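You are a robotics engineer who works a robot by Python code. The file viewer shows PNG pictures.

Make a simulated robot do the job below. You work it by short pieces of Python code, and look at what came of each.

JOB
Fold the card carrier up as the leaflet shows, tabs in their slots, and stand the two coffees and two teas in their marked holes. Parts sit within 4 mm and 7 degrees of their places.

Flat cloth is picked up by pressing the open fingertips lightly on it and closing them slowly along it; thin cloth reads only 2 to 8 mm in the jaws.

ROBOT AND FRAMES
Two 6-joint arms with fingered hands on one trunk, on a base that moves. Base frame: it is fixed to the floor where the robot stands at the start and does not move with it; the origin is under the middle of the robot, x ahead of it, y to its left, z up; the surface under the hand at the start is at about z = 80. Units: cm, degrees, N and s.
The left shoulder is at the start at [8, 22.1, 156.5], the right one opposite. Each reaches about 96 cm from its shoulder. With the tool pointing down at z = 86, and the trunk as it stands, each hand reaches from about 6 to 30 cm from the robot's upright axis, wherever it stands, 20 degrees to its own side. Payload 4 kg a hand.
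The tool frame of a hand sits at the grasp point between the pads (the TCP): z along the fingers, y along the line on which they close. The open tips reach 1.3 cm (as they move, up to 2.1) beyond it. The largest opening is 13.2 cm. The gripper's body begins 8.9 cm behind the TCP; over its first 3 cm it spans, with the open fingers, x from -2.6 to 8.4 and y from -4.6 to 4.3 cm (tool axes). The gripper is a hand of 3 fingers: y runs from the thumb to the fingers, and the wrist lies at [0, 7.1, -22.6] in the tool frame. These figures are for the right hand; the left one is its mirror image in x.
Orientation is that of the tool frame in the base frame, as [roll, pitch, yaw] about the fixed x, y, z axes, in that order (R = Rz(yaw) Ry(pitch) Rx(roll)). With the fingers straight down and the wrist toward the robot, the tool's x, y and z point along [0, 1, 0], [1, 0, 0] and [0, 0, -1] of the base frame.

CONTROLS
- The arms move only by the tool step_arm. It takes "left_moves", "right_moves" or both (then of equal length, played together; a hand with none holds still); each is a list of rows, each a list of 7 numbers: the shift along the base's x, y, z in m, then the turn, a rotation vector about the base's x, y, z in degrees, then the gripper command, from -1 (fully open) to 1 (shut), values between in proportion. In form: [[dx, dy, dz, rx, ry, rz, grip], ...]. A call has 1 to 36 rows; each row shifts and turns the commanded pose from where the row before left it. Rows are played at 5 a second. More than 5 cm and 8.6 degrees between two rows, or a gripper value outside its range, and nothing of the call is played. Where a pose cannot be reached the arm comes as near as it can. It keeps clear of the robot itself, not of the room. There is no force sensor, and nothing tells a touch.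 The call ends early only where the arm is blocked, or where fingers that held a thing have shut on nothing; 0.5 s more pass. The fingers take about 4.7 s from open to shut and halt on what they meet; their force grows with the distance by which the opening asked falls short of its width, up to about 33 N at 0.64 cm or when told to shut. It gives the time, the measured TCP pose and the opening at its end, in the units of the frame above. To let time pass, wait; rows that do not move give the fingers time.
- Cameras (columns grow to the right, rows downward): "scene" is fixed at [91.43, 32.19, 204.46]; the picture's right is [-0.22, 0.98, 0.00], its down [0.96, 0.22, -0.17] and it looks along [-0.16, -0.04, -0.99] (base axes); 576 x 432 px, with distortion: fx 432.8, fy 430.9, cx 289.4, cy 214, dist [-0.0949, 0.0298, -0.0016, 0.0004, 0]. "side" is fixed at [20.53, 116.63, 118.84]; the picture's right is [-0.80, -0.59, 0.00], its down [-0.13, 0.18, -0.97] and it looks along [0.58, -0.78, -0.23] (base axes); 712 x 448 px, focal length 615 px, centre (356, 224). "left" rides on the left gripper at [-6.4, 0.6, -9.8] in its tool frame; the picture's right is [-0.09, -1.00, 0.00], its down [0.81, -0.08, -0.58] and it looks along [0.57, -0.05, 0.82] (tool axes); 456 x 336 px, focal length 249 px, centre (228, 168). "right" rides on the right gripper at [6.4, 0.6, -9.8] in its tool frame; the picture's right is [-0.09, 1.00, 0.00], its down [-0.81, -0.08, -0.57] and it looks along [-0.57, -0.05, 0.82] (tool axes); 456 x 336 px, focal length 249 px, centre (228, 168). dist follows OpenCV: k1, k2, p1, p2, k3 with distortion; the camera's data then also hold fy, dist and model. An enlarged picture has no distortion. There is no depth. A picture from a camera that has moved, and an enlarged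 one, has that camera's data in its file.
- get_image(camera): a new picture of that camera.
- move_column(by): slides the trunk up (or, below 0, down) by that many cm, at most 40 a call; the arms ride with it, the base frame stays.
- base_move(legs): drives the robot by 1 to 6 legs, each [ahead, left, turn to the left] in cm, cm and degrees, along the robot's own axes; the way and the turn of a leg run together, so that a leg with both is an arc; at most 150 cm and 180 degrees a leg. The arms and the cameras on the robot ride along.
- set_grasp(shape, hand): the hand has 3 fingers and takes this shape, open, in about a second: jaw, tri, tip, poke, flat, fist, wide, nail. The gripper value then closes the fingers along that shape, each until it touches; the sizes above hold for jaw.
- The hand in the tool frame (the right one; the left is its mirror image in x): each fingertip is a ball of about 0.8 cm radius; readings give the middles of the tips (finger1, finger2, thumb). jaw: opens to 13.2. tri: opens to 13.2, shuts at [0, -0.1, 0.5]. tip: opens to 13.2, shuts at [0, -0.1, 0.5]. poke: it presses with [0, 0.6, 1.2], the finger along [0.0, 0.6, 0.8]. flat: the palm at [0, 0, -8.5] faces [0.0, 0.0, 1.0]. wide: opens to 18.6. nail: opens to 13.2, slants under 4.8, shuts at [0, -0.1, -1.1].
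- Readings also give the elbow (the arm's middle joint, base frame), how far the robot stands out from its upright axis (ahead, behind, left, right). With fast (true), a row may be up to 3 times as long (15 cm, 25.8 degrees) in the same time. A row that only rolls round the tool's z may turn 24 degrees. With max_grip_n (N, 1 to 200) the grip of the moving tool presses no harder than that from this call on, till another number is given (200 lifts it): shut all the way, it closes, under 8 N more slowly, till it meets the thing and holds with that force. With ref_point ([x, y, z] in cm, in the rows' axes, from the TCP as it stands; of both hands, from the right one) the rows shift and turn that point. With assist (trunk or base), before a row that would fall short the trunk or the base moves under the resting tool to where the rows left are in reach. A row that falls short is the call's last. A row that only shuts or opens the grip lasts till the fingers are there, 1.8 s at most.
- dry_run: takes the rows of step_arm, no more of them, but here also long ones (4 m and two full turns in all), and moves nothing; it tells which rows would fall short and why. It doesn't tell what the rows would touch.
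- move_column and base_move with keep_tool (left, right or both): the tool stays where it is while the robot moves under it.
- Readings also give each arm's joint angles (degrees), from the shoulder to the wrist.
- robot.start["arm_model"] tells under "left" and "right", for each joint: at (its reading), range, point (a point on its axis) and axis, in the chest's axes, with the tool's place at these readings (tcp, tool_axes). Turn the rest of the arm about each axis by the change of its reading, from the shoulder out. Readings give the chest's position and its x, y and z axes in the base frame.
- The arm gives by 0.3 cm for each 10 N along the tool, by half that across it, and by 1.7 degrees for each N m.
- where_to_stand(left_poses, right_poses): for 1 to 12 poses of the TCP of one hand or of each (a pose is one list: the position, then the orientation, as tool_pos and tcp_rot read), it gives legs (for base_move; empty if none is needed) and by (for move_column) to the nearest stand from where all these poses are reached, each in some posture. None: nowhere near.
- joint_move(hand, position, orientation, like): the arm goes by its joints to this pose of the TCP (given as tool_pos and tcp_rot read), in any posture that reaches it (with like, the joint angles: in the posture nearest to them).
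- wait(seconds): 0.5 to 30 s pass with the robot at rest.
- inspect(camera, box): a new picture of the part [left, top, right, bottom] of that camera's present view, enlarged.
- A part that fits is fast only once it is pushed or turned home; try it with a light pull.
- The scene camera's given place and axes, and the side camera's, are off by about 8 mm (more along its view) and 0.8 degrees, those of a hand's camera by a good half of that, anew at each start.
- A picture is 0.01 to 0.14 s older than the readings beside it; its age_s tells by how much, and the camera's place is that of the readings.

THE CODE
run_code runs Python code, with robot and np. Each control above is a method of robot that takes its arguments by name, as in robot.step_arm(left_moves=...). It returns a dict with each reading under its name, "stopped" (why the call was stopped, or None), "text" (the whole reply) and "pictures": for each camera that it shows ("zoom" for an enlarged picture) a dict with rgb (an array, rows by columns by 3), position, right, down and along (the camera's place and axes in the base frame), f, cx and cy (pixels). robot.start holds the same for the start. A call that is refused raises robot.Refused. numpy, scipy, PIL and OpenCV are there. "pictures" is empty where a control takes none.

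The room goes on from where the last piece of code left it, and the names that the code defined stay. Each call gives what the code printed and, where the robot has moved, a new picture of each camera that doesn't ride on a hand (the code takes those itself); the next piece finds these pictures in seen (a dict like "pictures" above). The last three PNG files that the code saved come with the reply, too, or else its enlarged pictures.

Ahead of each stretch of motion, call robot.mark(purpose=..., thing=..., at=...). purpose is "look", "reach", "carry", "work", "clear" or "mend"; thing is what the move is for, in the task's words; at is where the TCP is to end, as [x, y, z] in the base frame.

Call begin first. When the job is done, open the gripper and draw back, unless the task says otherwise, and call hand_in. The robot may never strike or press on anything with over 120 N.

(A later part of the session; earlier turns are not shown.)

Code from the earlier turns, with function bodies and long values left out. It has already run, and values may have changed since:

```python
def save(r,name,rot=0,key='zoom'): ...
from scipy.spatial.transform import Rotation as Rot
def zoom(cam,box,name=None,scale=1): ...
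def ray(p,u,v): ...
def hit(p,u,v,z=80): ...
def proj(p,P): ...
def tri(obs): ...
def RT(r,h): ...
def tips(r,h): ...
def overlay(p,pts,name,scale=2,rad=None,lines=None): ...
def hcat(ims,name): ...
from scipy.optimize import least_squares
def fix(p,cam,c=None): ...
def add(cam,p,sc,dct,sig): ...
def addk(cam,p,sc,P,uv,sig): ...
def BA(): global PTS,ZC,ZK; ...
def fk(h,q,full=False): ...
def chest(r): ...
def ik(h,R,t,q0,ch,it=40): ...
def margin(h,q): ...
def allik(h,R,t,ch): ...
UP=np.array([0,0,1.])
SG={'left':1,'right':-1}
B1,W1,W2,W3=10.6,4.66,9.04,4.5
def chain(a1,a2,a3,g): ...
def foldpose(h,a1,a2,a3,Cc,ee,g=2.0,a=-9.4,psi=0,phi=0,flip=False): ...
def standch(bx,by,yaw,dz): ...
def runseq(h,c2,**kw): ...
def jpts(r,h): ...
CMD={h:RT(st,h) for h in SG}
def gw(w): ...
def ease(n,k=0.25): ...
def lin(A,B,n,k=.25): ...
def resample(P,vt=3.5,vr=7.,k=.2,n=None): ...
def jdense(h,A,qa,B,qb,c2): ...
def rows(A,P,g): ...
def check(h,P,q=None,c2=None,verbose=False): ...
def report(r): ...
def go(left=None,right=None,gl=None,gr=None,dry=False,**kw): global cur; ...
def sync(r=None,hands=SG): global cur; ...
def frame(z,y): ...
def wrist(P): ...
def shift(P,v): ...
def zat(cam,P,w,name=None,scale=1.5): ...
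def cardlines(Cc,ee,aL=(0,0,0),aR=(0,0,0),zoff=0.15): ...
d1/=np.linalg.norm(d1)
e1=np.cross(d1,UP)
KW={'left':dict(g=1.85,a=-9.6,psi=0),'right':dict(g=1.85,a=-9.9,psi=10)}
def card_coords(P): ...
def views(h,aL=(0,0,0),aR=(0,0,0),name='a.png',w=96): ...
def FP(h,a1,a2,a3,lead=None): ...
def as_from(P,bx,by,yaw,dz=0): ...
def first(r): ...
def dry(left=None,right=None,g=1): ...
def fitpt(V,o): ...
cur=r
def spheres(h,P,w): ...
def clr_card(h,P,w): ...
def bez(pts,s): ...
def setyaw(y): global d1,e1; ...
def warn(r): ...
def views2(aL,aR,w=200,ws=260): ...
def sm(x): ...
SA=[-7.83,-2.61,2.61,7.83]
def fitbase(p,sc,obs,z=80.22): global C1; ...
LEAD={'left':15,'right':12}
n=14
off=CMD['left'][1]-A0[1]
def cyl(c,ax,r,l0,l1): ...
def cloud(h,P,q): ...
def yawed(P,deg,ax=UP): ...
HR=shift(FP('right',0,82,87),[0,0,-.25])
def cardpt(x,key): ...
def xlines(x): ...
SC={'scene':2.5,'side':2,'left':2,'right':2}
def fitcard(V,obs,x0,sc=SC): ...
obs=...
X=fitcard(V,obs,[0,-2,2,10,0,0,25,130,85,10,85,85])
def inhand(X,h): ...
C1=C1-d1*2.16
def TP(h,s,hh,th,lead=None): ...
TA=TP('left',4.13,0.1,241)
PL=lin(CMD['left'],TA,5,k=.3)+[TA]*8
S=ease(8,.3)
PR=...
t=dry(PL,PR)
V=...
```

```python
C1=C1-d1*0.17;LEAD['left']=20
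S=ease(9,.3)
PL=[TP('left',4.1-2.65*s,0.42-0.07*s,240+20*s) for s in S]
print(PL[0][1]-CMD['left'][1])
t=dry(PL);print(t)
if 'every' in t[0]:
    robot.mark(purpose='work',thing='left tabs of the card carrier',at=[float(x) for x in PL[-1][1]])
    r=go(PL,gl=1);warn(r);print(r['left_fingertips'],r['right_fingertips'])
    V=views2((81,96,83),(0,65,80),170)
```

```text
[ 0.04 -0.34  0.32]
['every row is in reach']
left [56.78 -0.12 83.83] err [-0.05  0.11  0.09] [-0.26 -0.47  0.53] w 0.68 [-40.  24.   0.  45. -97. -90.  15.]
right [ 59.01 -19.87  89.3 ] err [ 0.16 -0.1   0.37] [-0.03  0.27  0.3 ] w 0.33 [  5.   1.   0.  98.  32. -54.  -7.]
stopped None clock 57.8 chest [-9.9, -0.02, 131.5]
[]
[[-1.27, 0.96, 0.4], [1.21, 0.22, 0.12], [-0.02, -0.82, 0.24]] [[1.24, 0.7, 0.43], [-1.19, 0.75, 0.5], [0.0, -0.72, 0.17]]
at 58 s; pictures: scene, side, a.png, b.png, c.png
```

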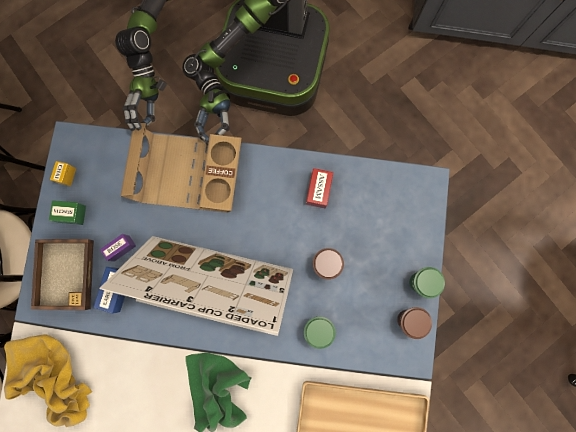

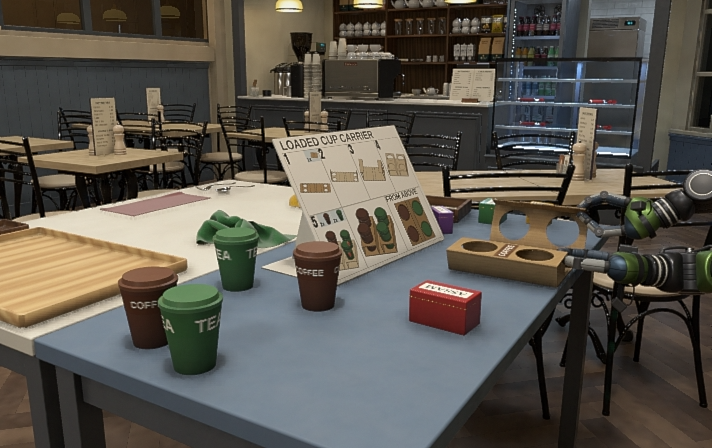

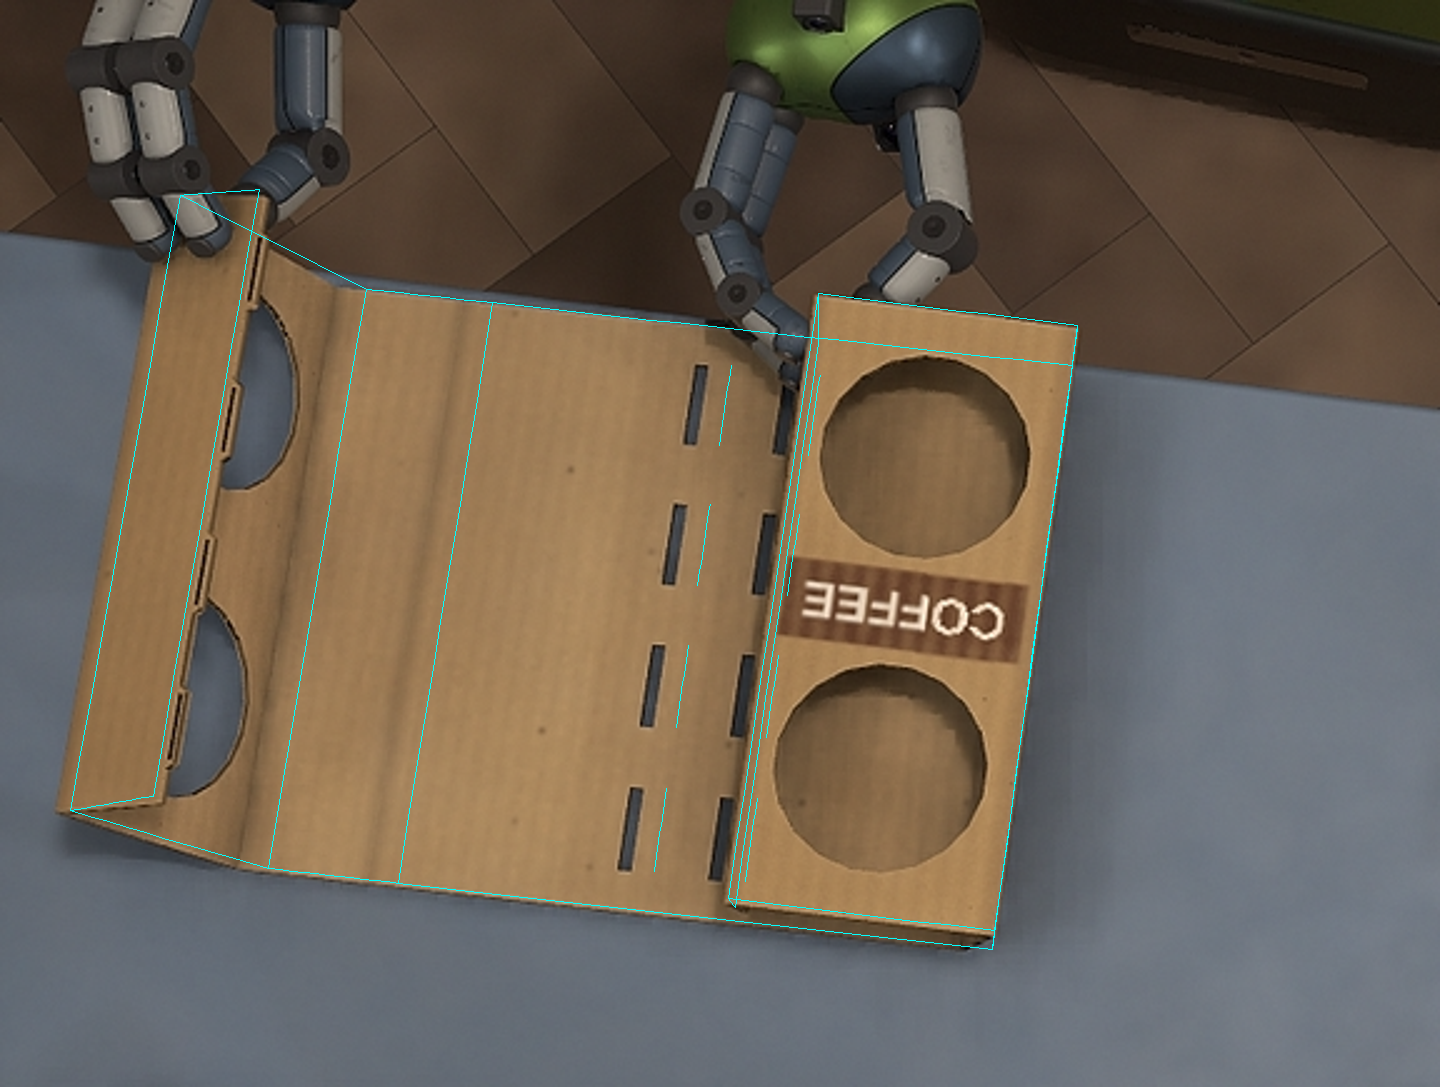

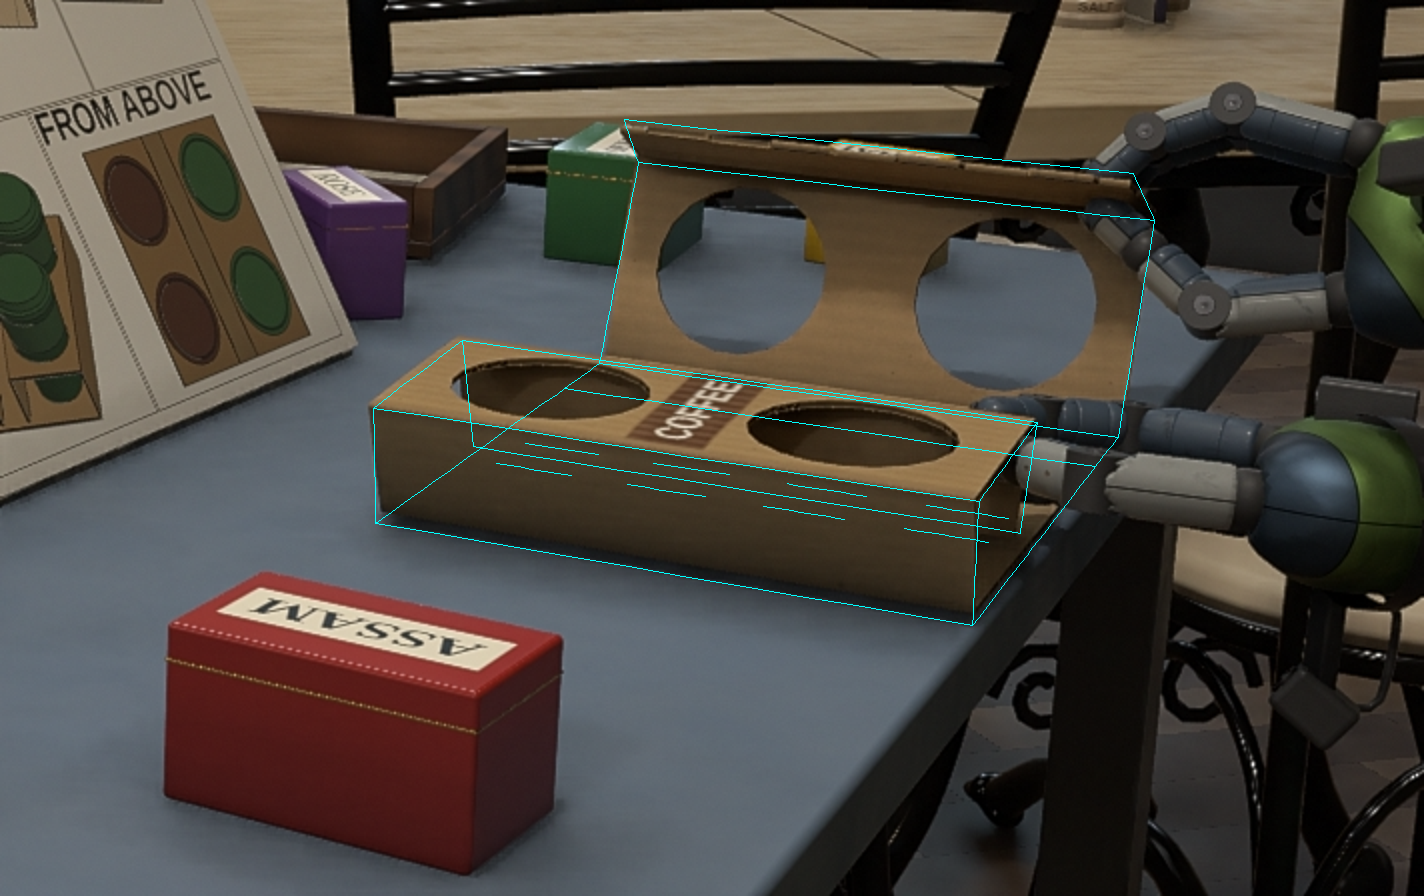

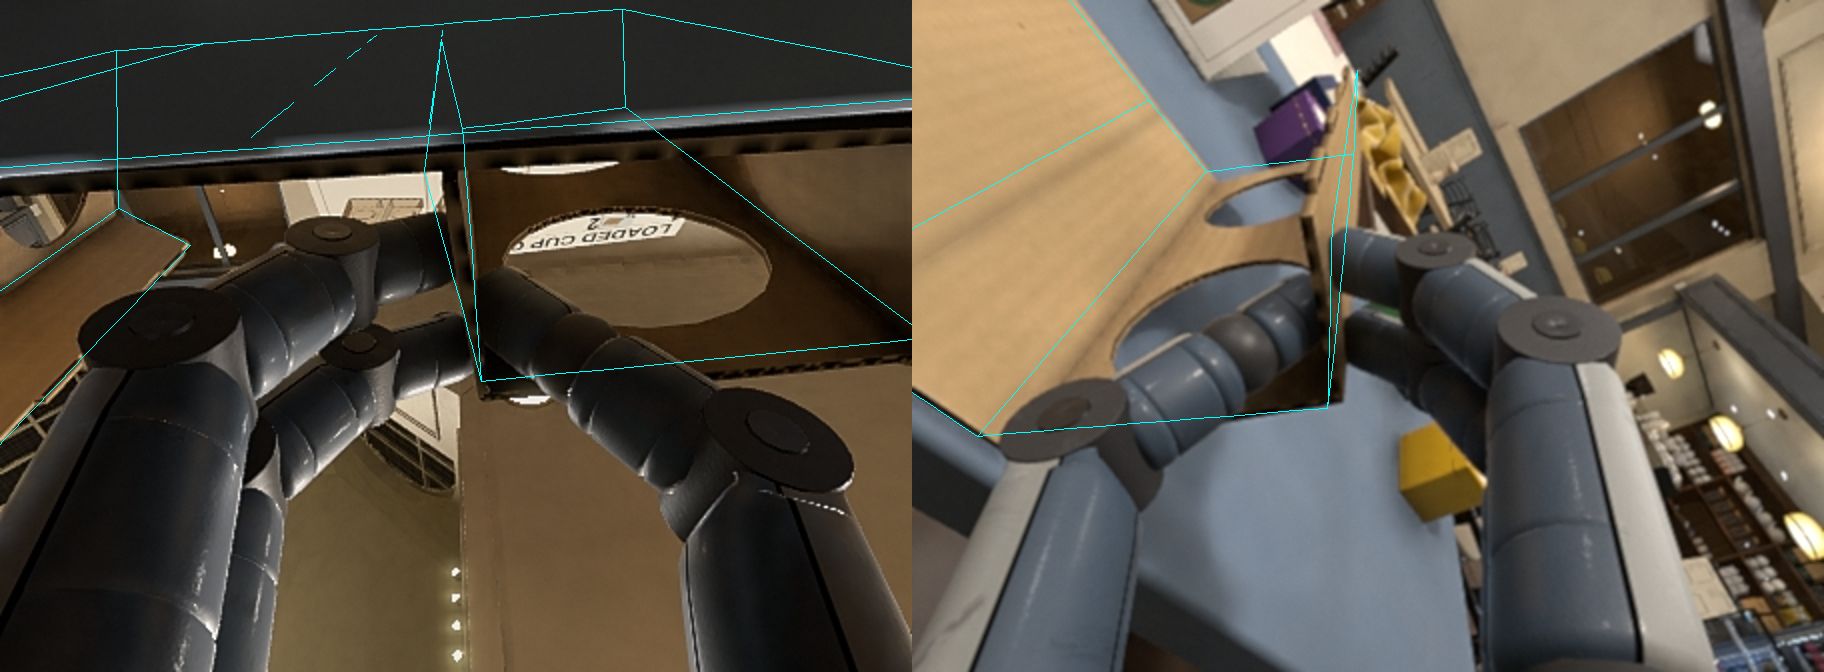

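```python
obs={'scene':{'L2n':(1075,326),'L2f':(990,934),'L3n':(820,295),'L3f':(729,904),'sR0':(695,405),'sR1':(674,545),'sR2':(652,686),'sR3':(630,830),'sL1':(764,554),'sL2':(743,696),'sL3':(722,840),'R2f':(239,864),'R3f':(60,812),'R4f':(161,802),'R4n':(265,196)},
'side':{'L1n':(973,609),'L1f':(381,509),'L2n':(975,501),'L2f':(371,406),'L3n':(1036,422),'L3f':(459,340)},
'left':{'L3n':(481,394),'L4n':(449,172)},'right':{'R4n':(397,218),'R3n':(425,398)}}
X=fitcard(V,obs,[0,-1,0,0,0,0,75,105,85,0,70,80])
for k in ('L1','L2','L3','L4','R1','R2','R3','R4'): print(k,card_coords(cardpt(X,k+'n')),card_coords(cardpt(X,k+'f')))
for h in SG: inhand(X,h)
za=zat('scene',C1+d1*3,96,'a.png',2.3);zb=zat('side',C1-e1*10+d1*3+UP*2,118,'b.png',1.8)
```

```text
pos [ 0.1  -1.03  0.08] rot [ 1.08  0.14 -0.14] L [ 67.19 108.2   88.77] R [ 1.73 70.57 82.24] rms 0.066 0.27
L1 [[-10.62   9.6    0.31]] [[10.88  9.55  0.26]]
L2 [[-10.6   11.33   4.64]] [[10.9  11.27  4.59]]
L3 [[-10.63   2.3    5.19]] [[10.87  2.25  5.14]]
L4 [[-10.25   1.93   0.71]] [[10.47  1.88  0.66]]
R1 [[-10.67 -11.6   -0.09]] [[ 10.83 -11.65  -0.14]]
R2 [[-10.68 -16.26  -0.04]] [[ 10.82 -16.31  -0.09]]
R3 [[-10.67 -19.17   8.52]] [[ 10.83 -19.22   8.47]]
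R4 [[-10.27 -15.14  10.53]] [[ 10.45 -15.2   10.48]]
left panel 265.2 lead 14.5 g 1.39 n -0.03 depth 1.11
right panel 153.5 lead 0.5 g 1.63 n -0.03 depth 1.2
at 58 s; pictures: a.png, b.png
```

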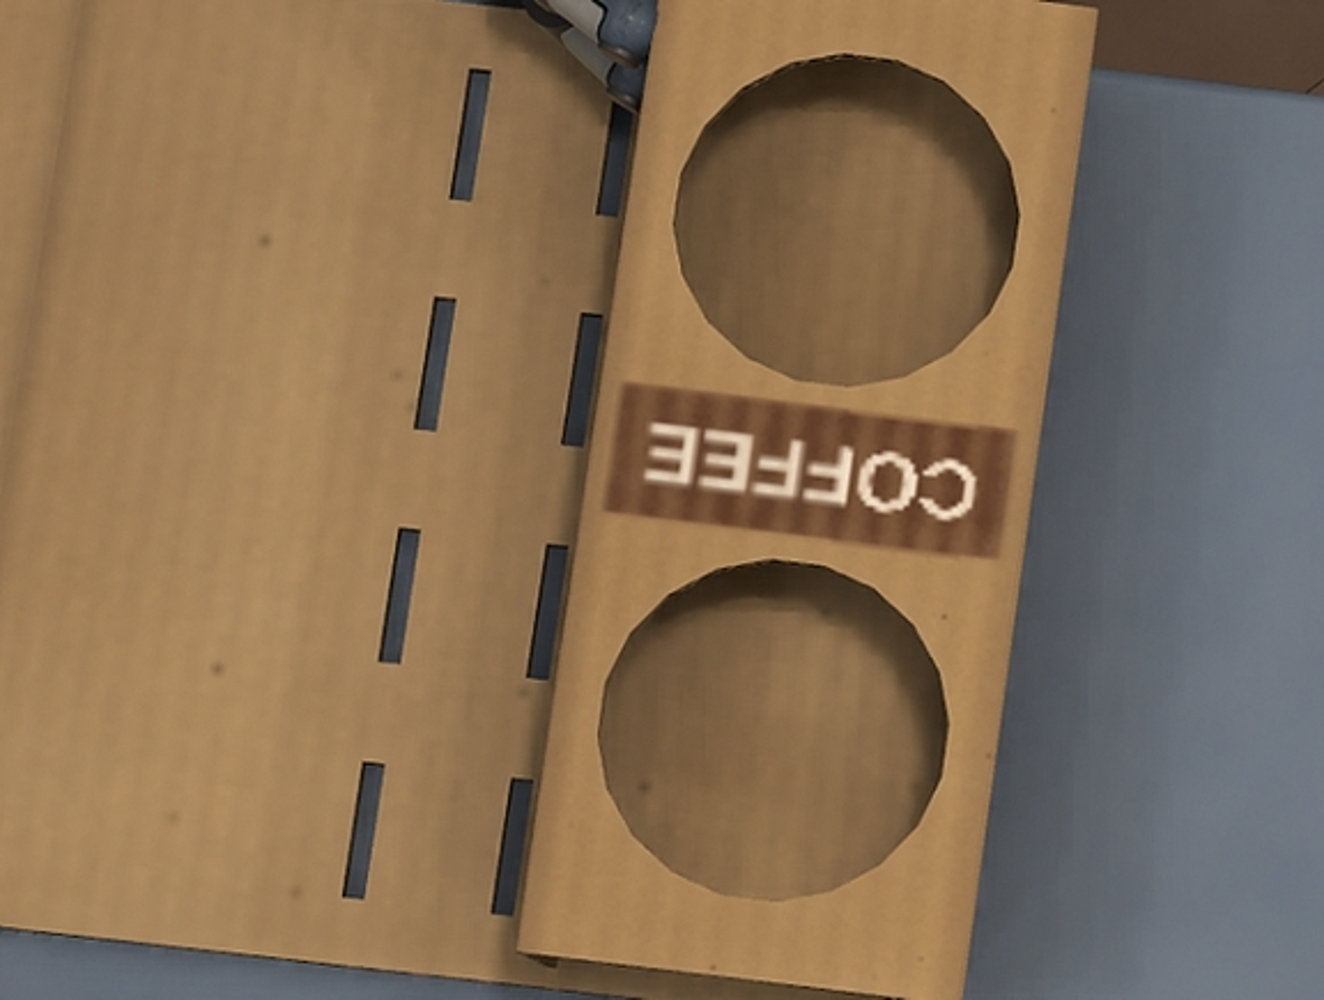

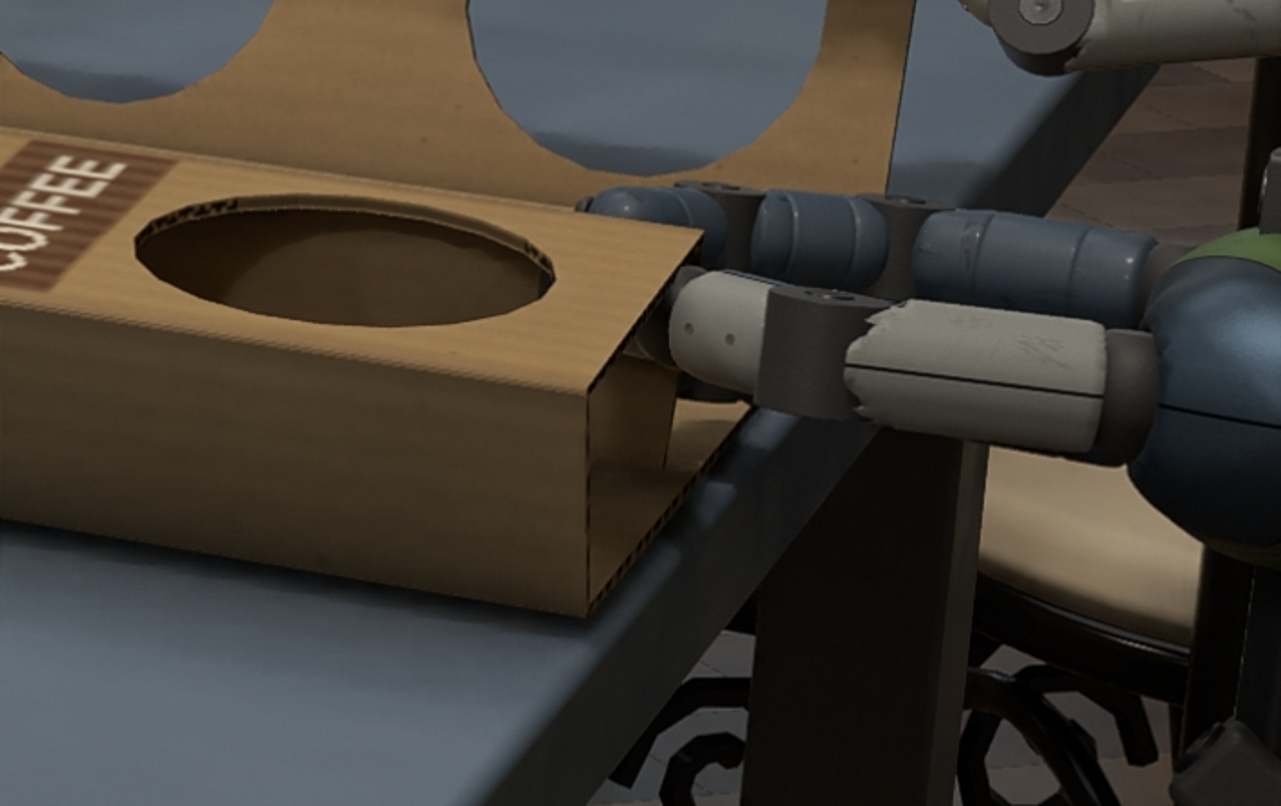

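```python
T=yawed(shift(CMD['left'],-d1*1.6-UP*0.05),3,e1)
PL=lin(CMD['left'],T,6,k=.3)
t=dry(PL);print(t)
if 'every' in t[0]:
    robot.mark(purpose='work',thing='left tabs of the card carrier',at=[float(x) for x in T[1]])
    r=go(PL,gl=1);warn(r);print(r['left_fingertips'],r['right_fingertips'])
    C1=C1-d1*1.03+e1*.1;setyaw(6.2)
    V=views2((90,90,90),(0,71,82),170)
```

```text
['every row is in reach']
left [57.02 -1.71 83.82] err [0.01 0.11 0.13] [-0.53 -0.78  0.89] w 0.67 [-42.  28.   0.  37. -98. -92.  16.]
right [ 59.05 -19.83  89.41] err [ 0.2  -0.06  0.48] [-0.01  0.09  0.11] w 0.33 [  5.   1.   0.  98.  32. -54.  -7.]
stopped None clock 59.7 chest [-9.95, -0.01, 131.5]
[]
[[-1.24, 0.81, 0.37], [1.21, 0.22, 0.12], [-0.02, -0.82, 0.24]] [[1.24, 0.7, 0.43], [-1.26, 0.91, 0.41], [-0.06, -0.55, 0.21]]
at 60 s; pictures: scene, side, a.png, b.png, c.png
```

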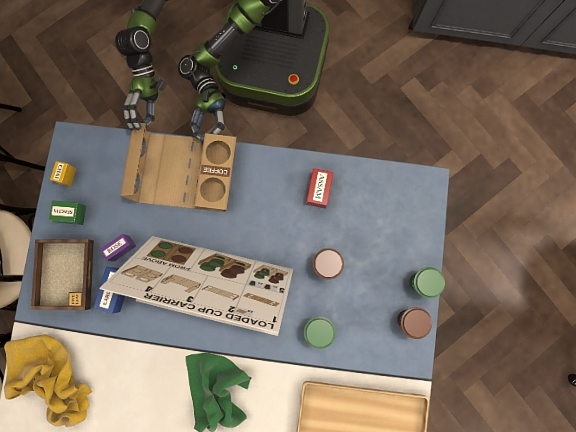

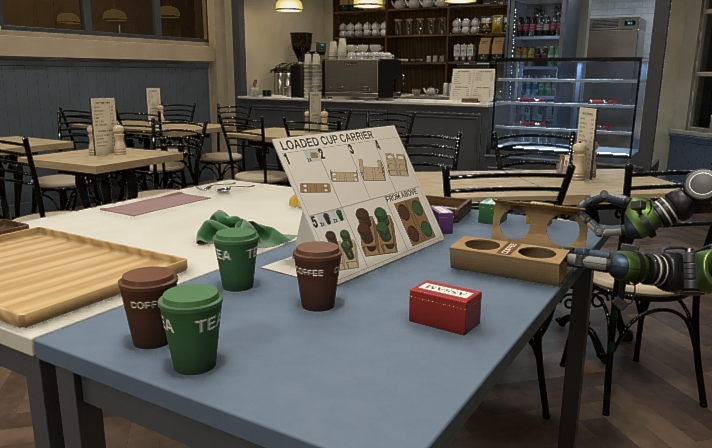

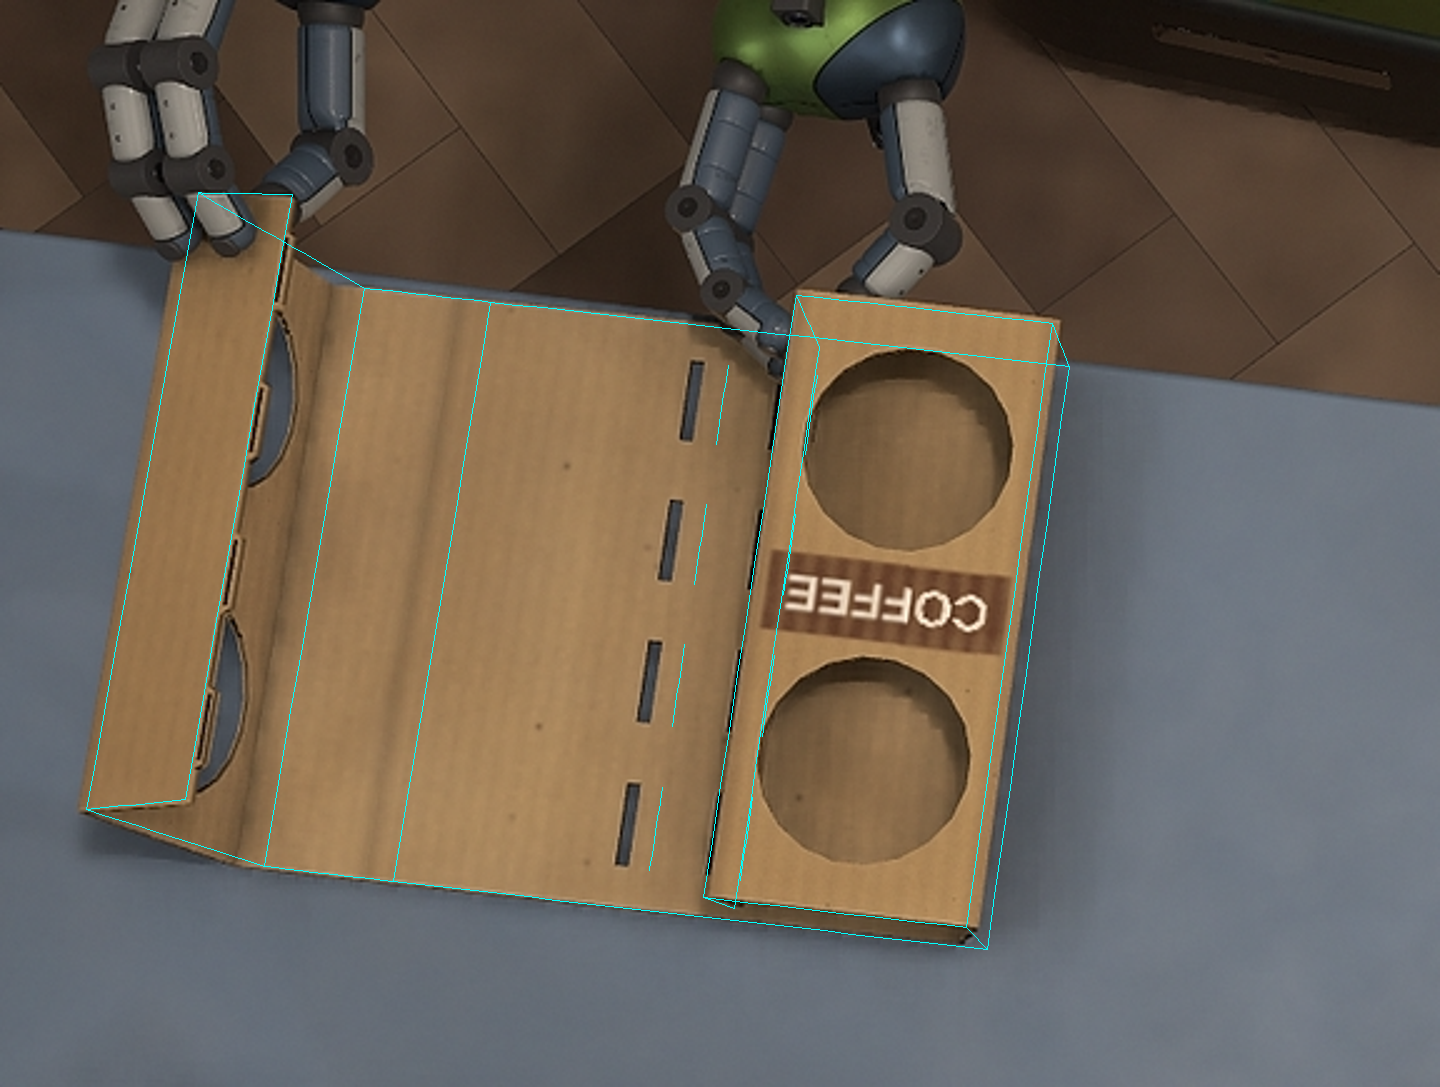

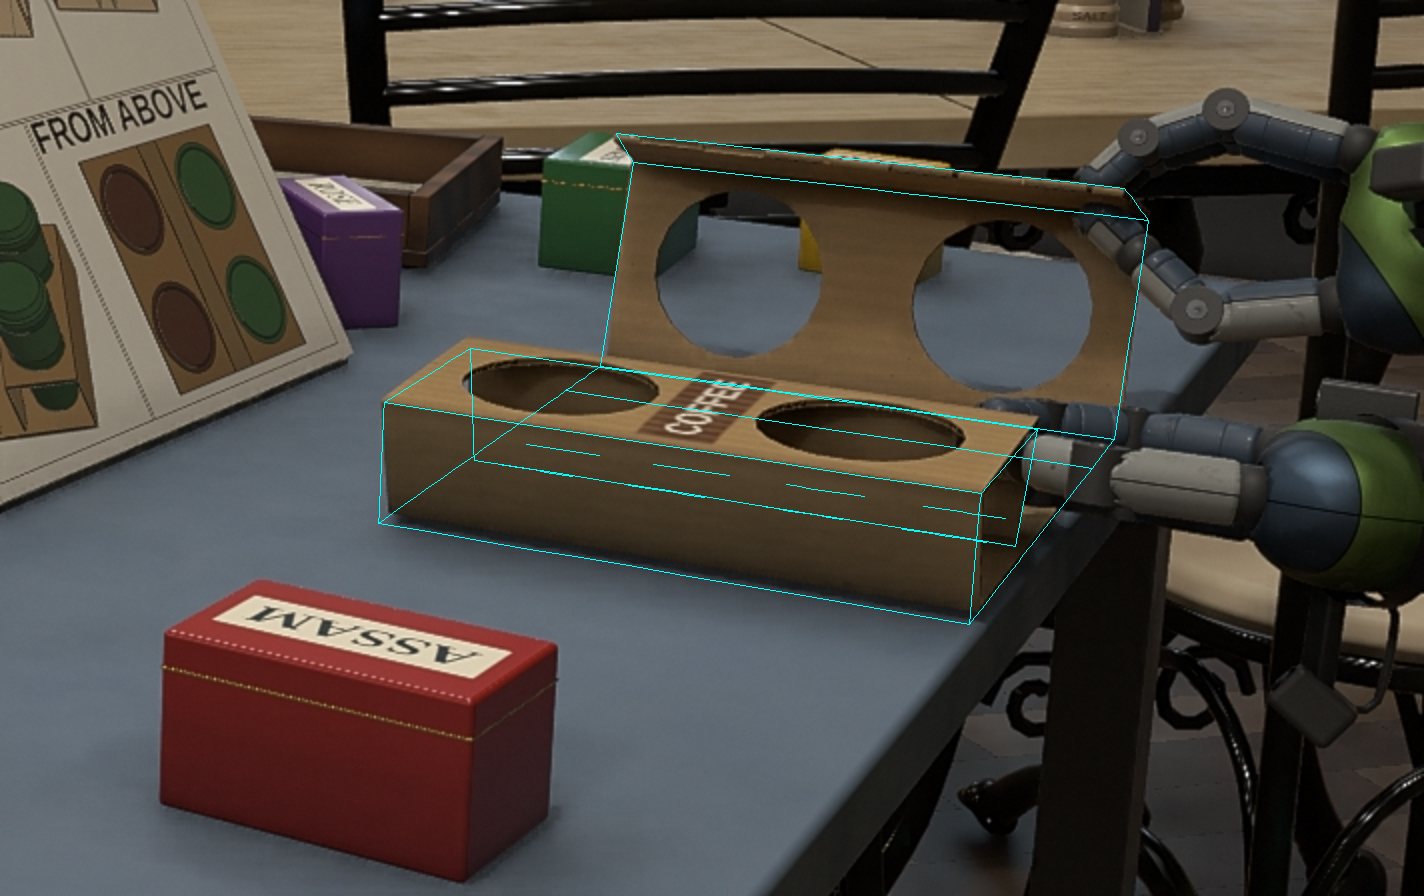

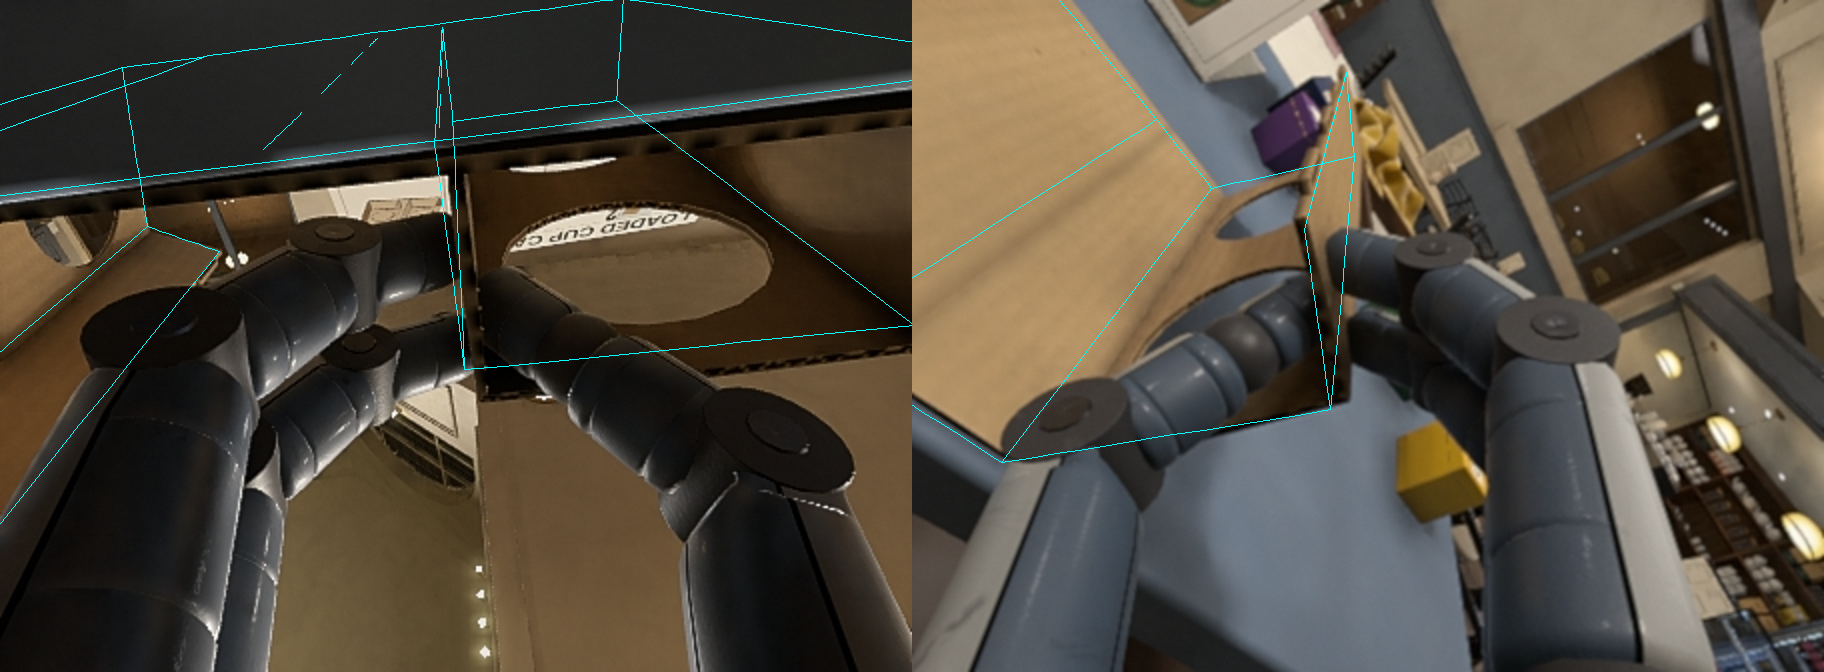

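```python
obs={'scene':{'L2n':(1058,321),'L2f':(975,928),'L3n':(800,291),'L3f':(709,897),'sR0':(692,401),'sR1':(670,540),'sR2':(649,681),'sR3':(628,824),'R2f':(236,861),'R3f':(83,811),'R4f':(190,802),'R4n':(295,197)},
'side':{'L1n':(978,609),'L1f':(389,510),'L2n':(982,493),'L2f':(383,400),'L3n':(1037,420),'L3f':(469,340)},
'left':{'L3n':(482,396),'L4n':(457,175)},'right':{'R4n':(390,218),'R3n':(430,398)}}
X=fitcard(V,obs,[0,-1,0,0,0,0,75,105,85,0,70,80])
for k in ('L3','L4','R2','R3'): print(k,card_coords(cardpt(X,k+'n')),card_coords(cardpt(X,k+'f')))
for h in SG: inhand(X,h)
C1=C1+d1*X[1]+e1*X[0]
for h in SG: KW[h]['a']=card_coords(CMD[h][1])[0,0]
TA=shift(CMD['left'],[0,0,-.3]);S=ease(9,.3)
PL=lin(CMD['left'],TA,2)+[TA]*9
A0=FP('right',0,78,78,lead=-2);off=CMD['right'][1]-A0[1];print(off)
PR=[CMD['right']]*2+[shift(FP('right',0,78-36*s,78-0*s,lead=-2+9*s),off*(1-s)**2+UP*(-.1*s)) for s in S]
t=dry(PL,PR);print(t)
c,rad=spheres('right',PR[-1],.3);print(np.c_[card_coords(c),rad])
if 'every' in t[0]:
    robot.mark(purpose='mend',thing='base of the card carrier',at=[float(x) for x in PR[-1][1]])
    r=go(PL,PR,gl=1,gr=1);warn(r);print(r['left_fingertips'],r['right_fingertips'])
    V=views2(X[6:9],(0,42,78),170)
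```

```text
pos [-0.01 -1.01  0.21] rot [0.43 0.12 0.15] L [ 73.69 103.44  93.17] R [-0.06 78.5  79.33] rms 0.045 0.19
L3 [[-10.76   1.8    5.18]] [[10.74  1.86  5.13]]
L4 [[-10.38   1.86   0.68]] [[10.34  1.92  0.63]]
R2 [[-10.72 -16.3    0.11]] [[ 10.78 -16.24   0.06]]
R3 [[-10.7  -18.18   8.95]] [[ 10.8  -18.12   8.91]]
left panel 270.8 lead 11.6 g 1.37 n -0.26 depth 1.21
right panel 157.4 lead -3.4 g 1.55 n 0.17 depth 1.21
[-0.01  0.1  -0.58]
['every row is in reach']
[[ -9.17 -21.25   8.89   0.9 ]
 [ -9.17 -22.7    6.98   0.9 ]
 [ -9.27 -20.38   6.73   0.95]
 [-10.87 -22.54   9.86   1.1 ]
 [-10.87 -23.98   7.94   1.1 ]
 [-13.87 -23.69  10.73   1.3 ]
 [-13.87 -25.13   8.81   1.3 ]
 [-13.87 -17.95   4.9    1.4 ]
 [-11.07 -19.34   5.95   1.  ]
 [-22.17 -21.18   7.33   4.6 ]
 [-20.47 -17.32  13.45   2.  ]
 [-27.17 -23.57   9.14   4.5 ]
 [-32.27 -26.85  11.61   6.  ]]
left [57.04 -1.82 83.64] err [ 0.03 -0.    0.25] [-0.43 -0.79  0.59] w 0.65 [-42.  28.   0.  36. -98. -92.  17.]
right [ 59.35 -25.25  87.55] err [-0.11  0.08  0.2 ] [-0.04  0.42  0.36] w 0.32 [ 16.   5.   0.  88.  62. -60. -13.]
stopped None clock 62.4 chest [-9.9, -0.06, 131.5]
[]
[[-1.24, 0.81, 0.37], [1.21, 0.22, 0.12], [-0.02, -0.82, 0.24]] [[1.24, 0.7, 0.43], [-1.17, 0.64, 0.38], [-0.08, -0.66, 0.29]]
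at 62 s; pictures: scene, side, a.png, b.png, c.png
```

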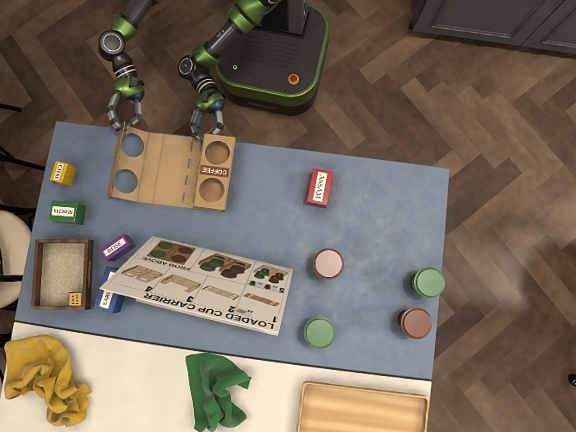

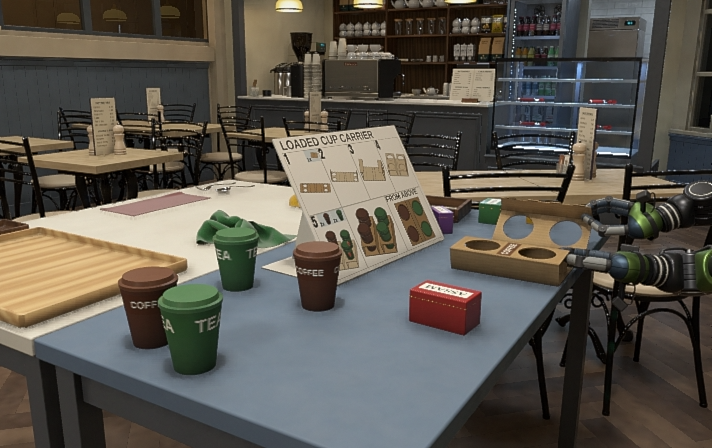

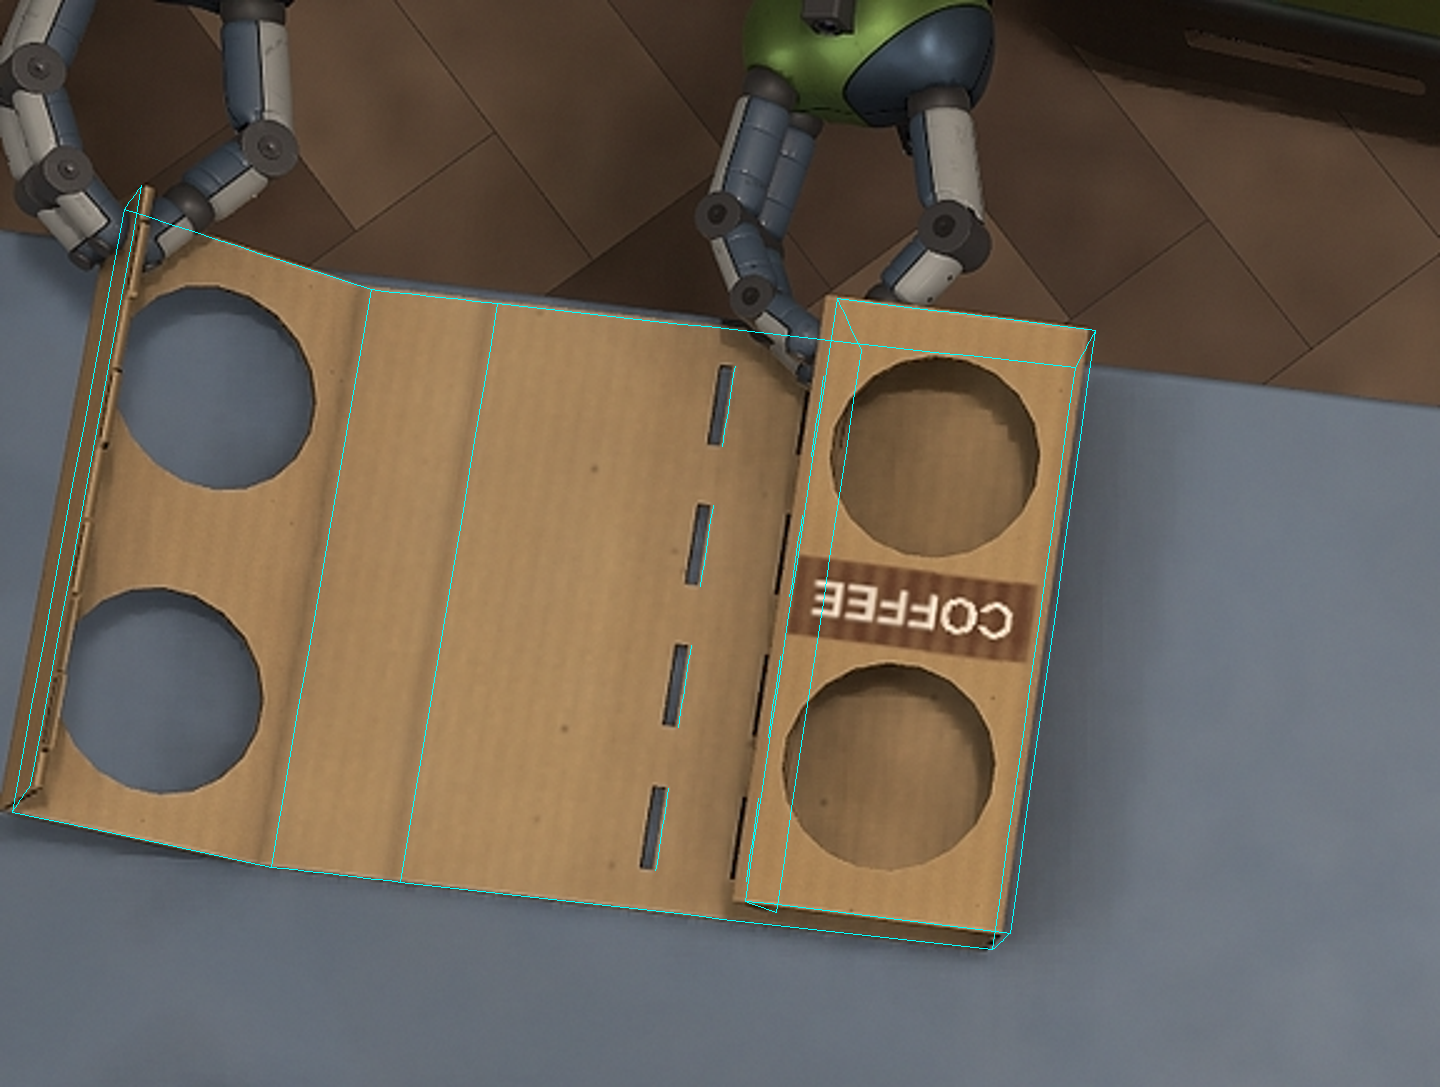

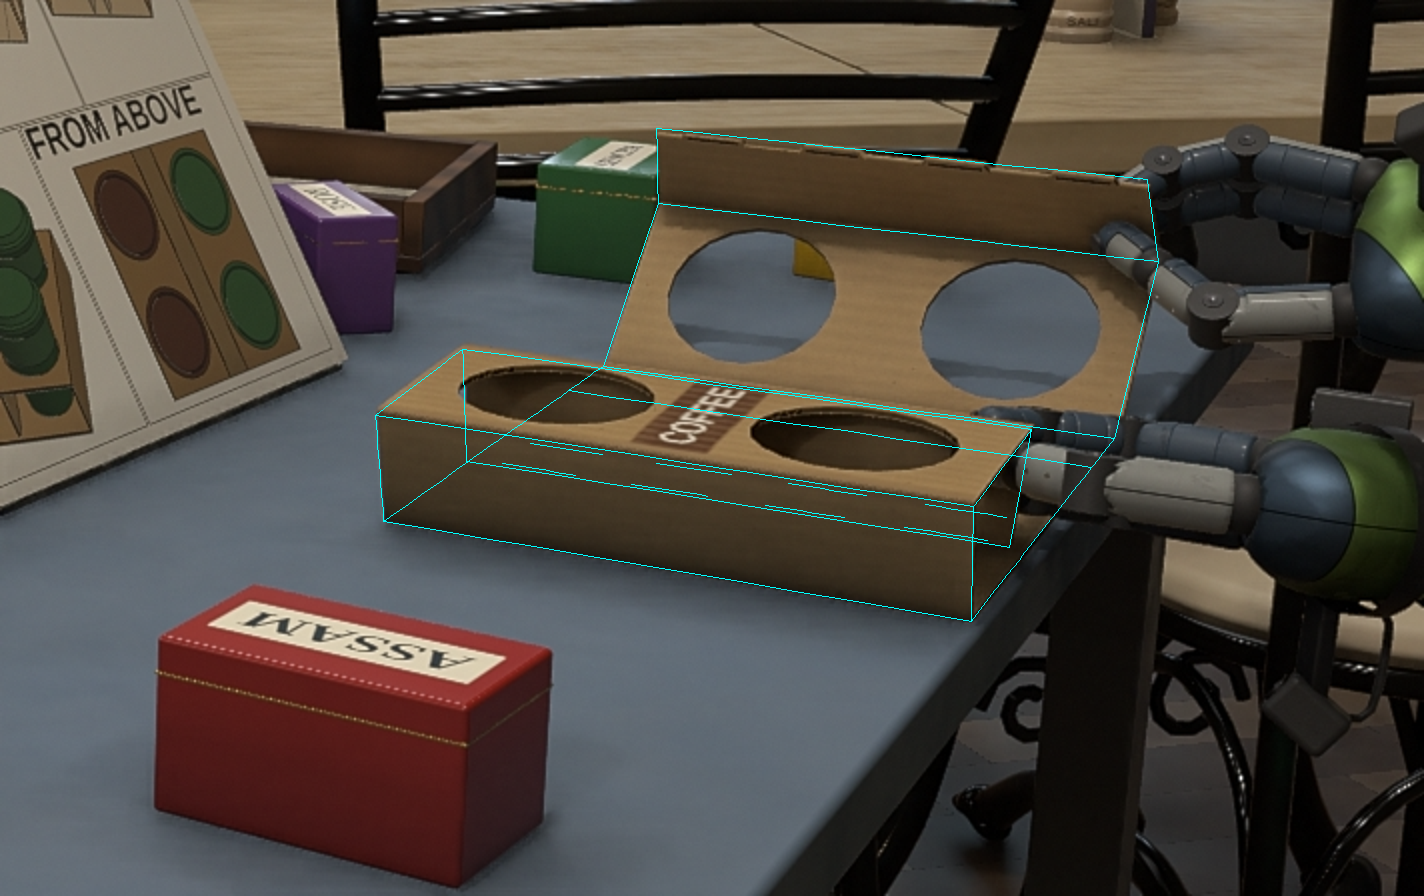

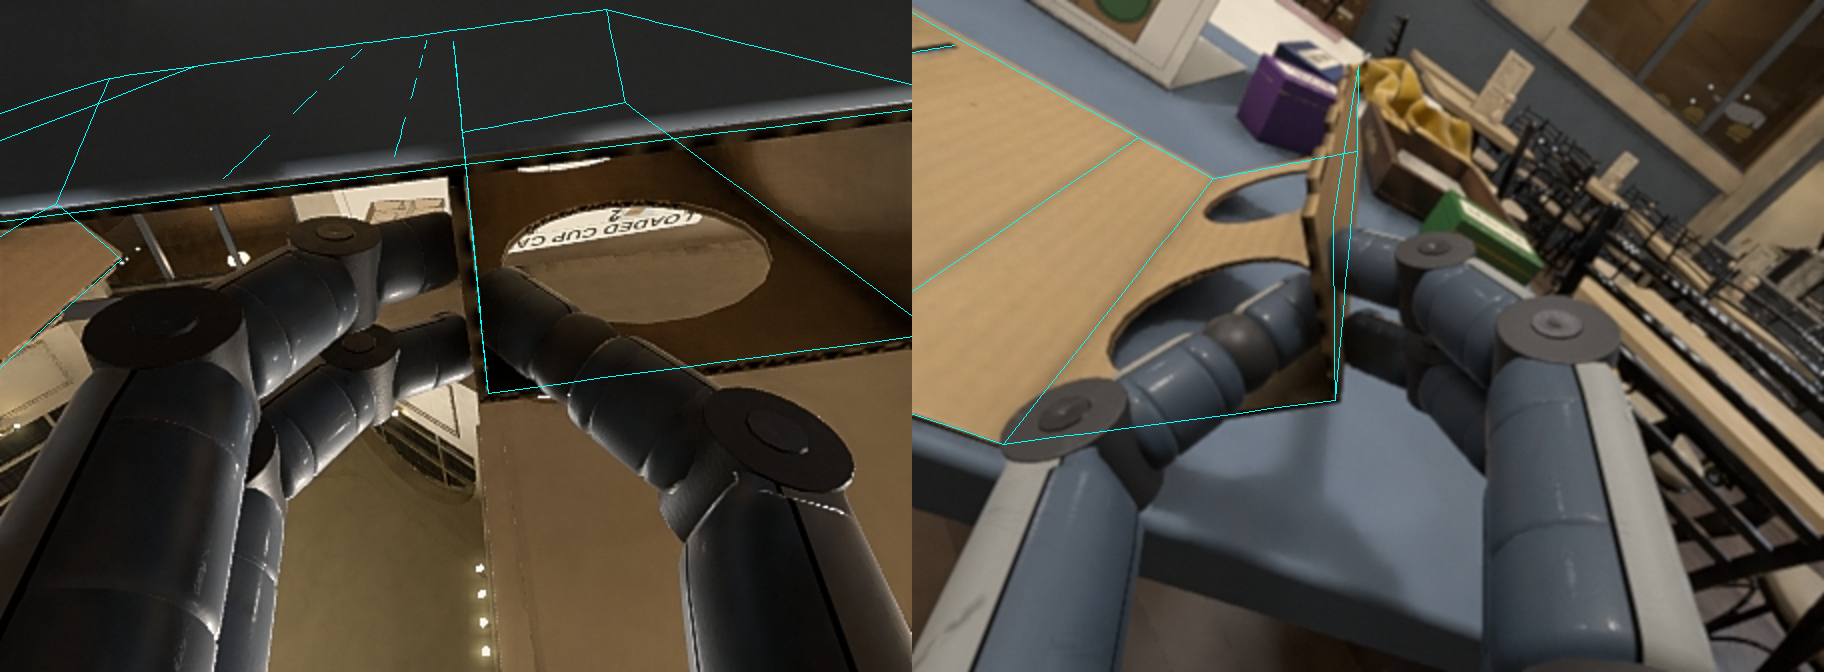

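```python
TA=yawed(shift(CMD['left'],[0,0,.35]),-2,e1)
PL=lin(CMD['left'],TA,2)+[TA]*5
PR=[CMD['right']]+lin(CMD['right'],shift(CMD['right'],d1*1.3),6,k=.3)
robot.mark(purpose='work',thing='left tabs of the card carrier',at=[float(x) for x in PR[-1][1]])
r=go(PL,PR,gl=1,gr=1);warn(r);print(r['left_fingertips'],r['right_fingertips'])
C1=C1+d1*0.9
V=views2((90,90,90),(0,42,78),170)
```

```text
left [56.92 -1.73 83.87] err [-0.09  0.09  0.13] [-0.15 -0.49  0.52] w 0.66 [-42.  27.   0.  39. -97. -91.  16.]
right [ 59.41 -24.51  87.88] err [ 0.09 -0.47  0.53] [-0.29 -0.09  0.42] w 0.33 [ 15.   4.   0.  89.  61. -59. -12.]
stopped None clock 64.4 chest [-9.91, -0.19, 131.41]
[]
[[-1.19, 0.94, 0.41], [1.2, 0.3, 0.2], [0.04, -0.84, 0.22]] [[1.24, 0.7, 0.43], [-1.23, 1.01, 0.46], [-0.02, -0.63, 0.27]]
at 64 s; pictures: scene, side, a.png, b.png, c.png
```

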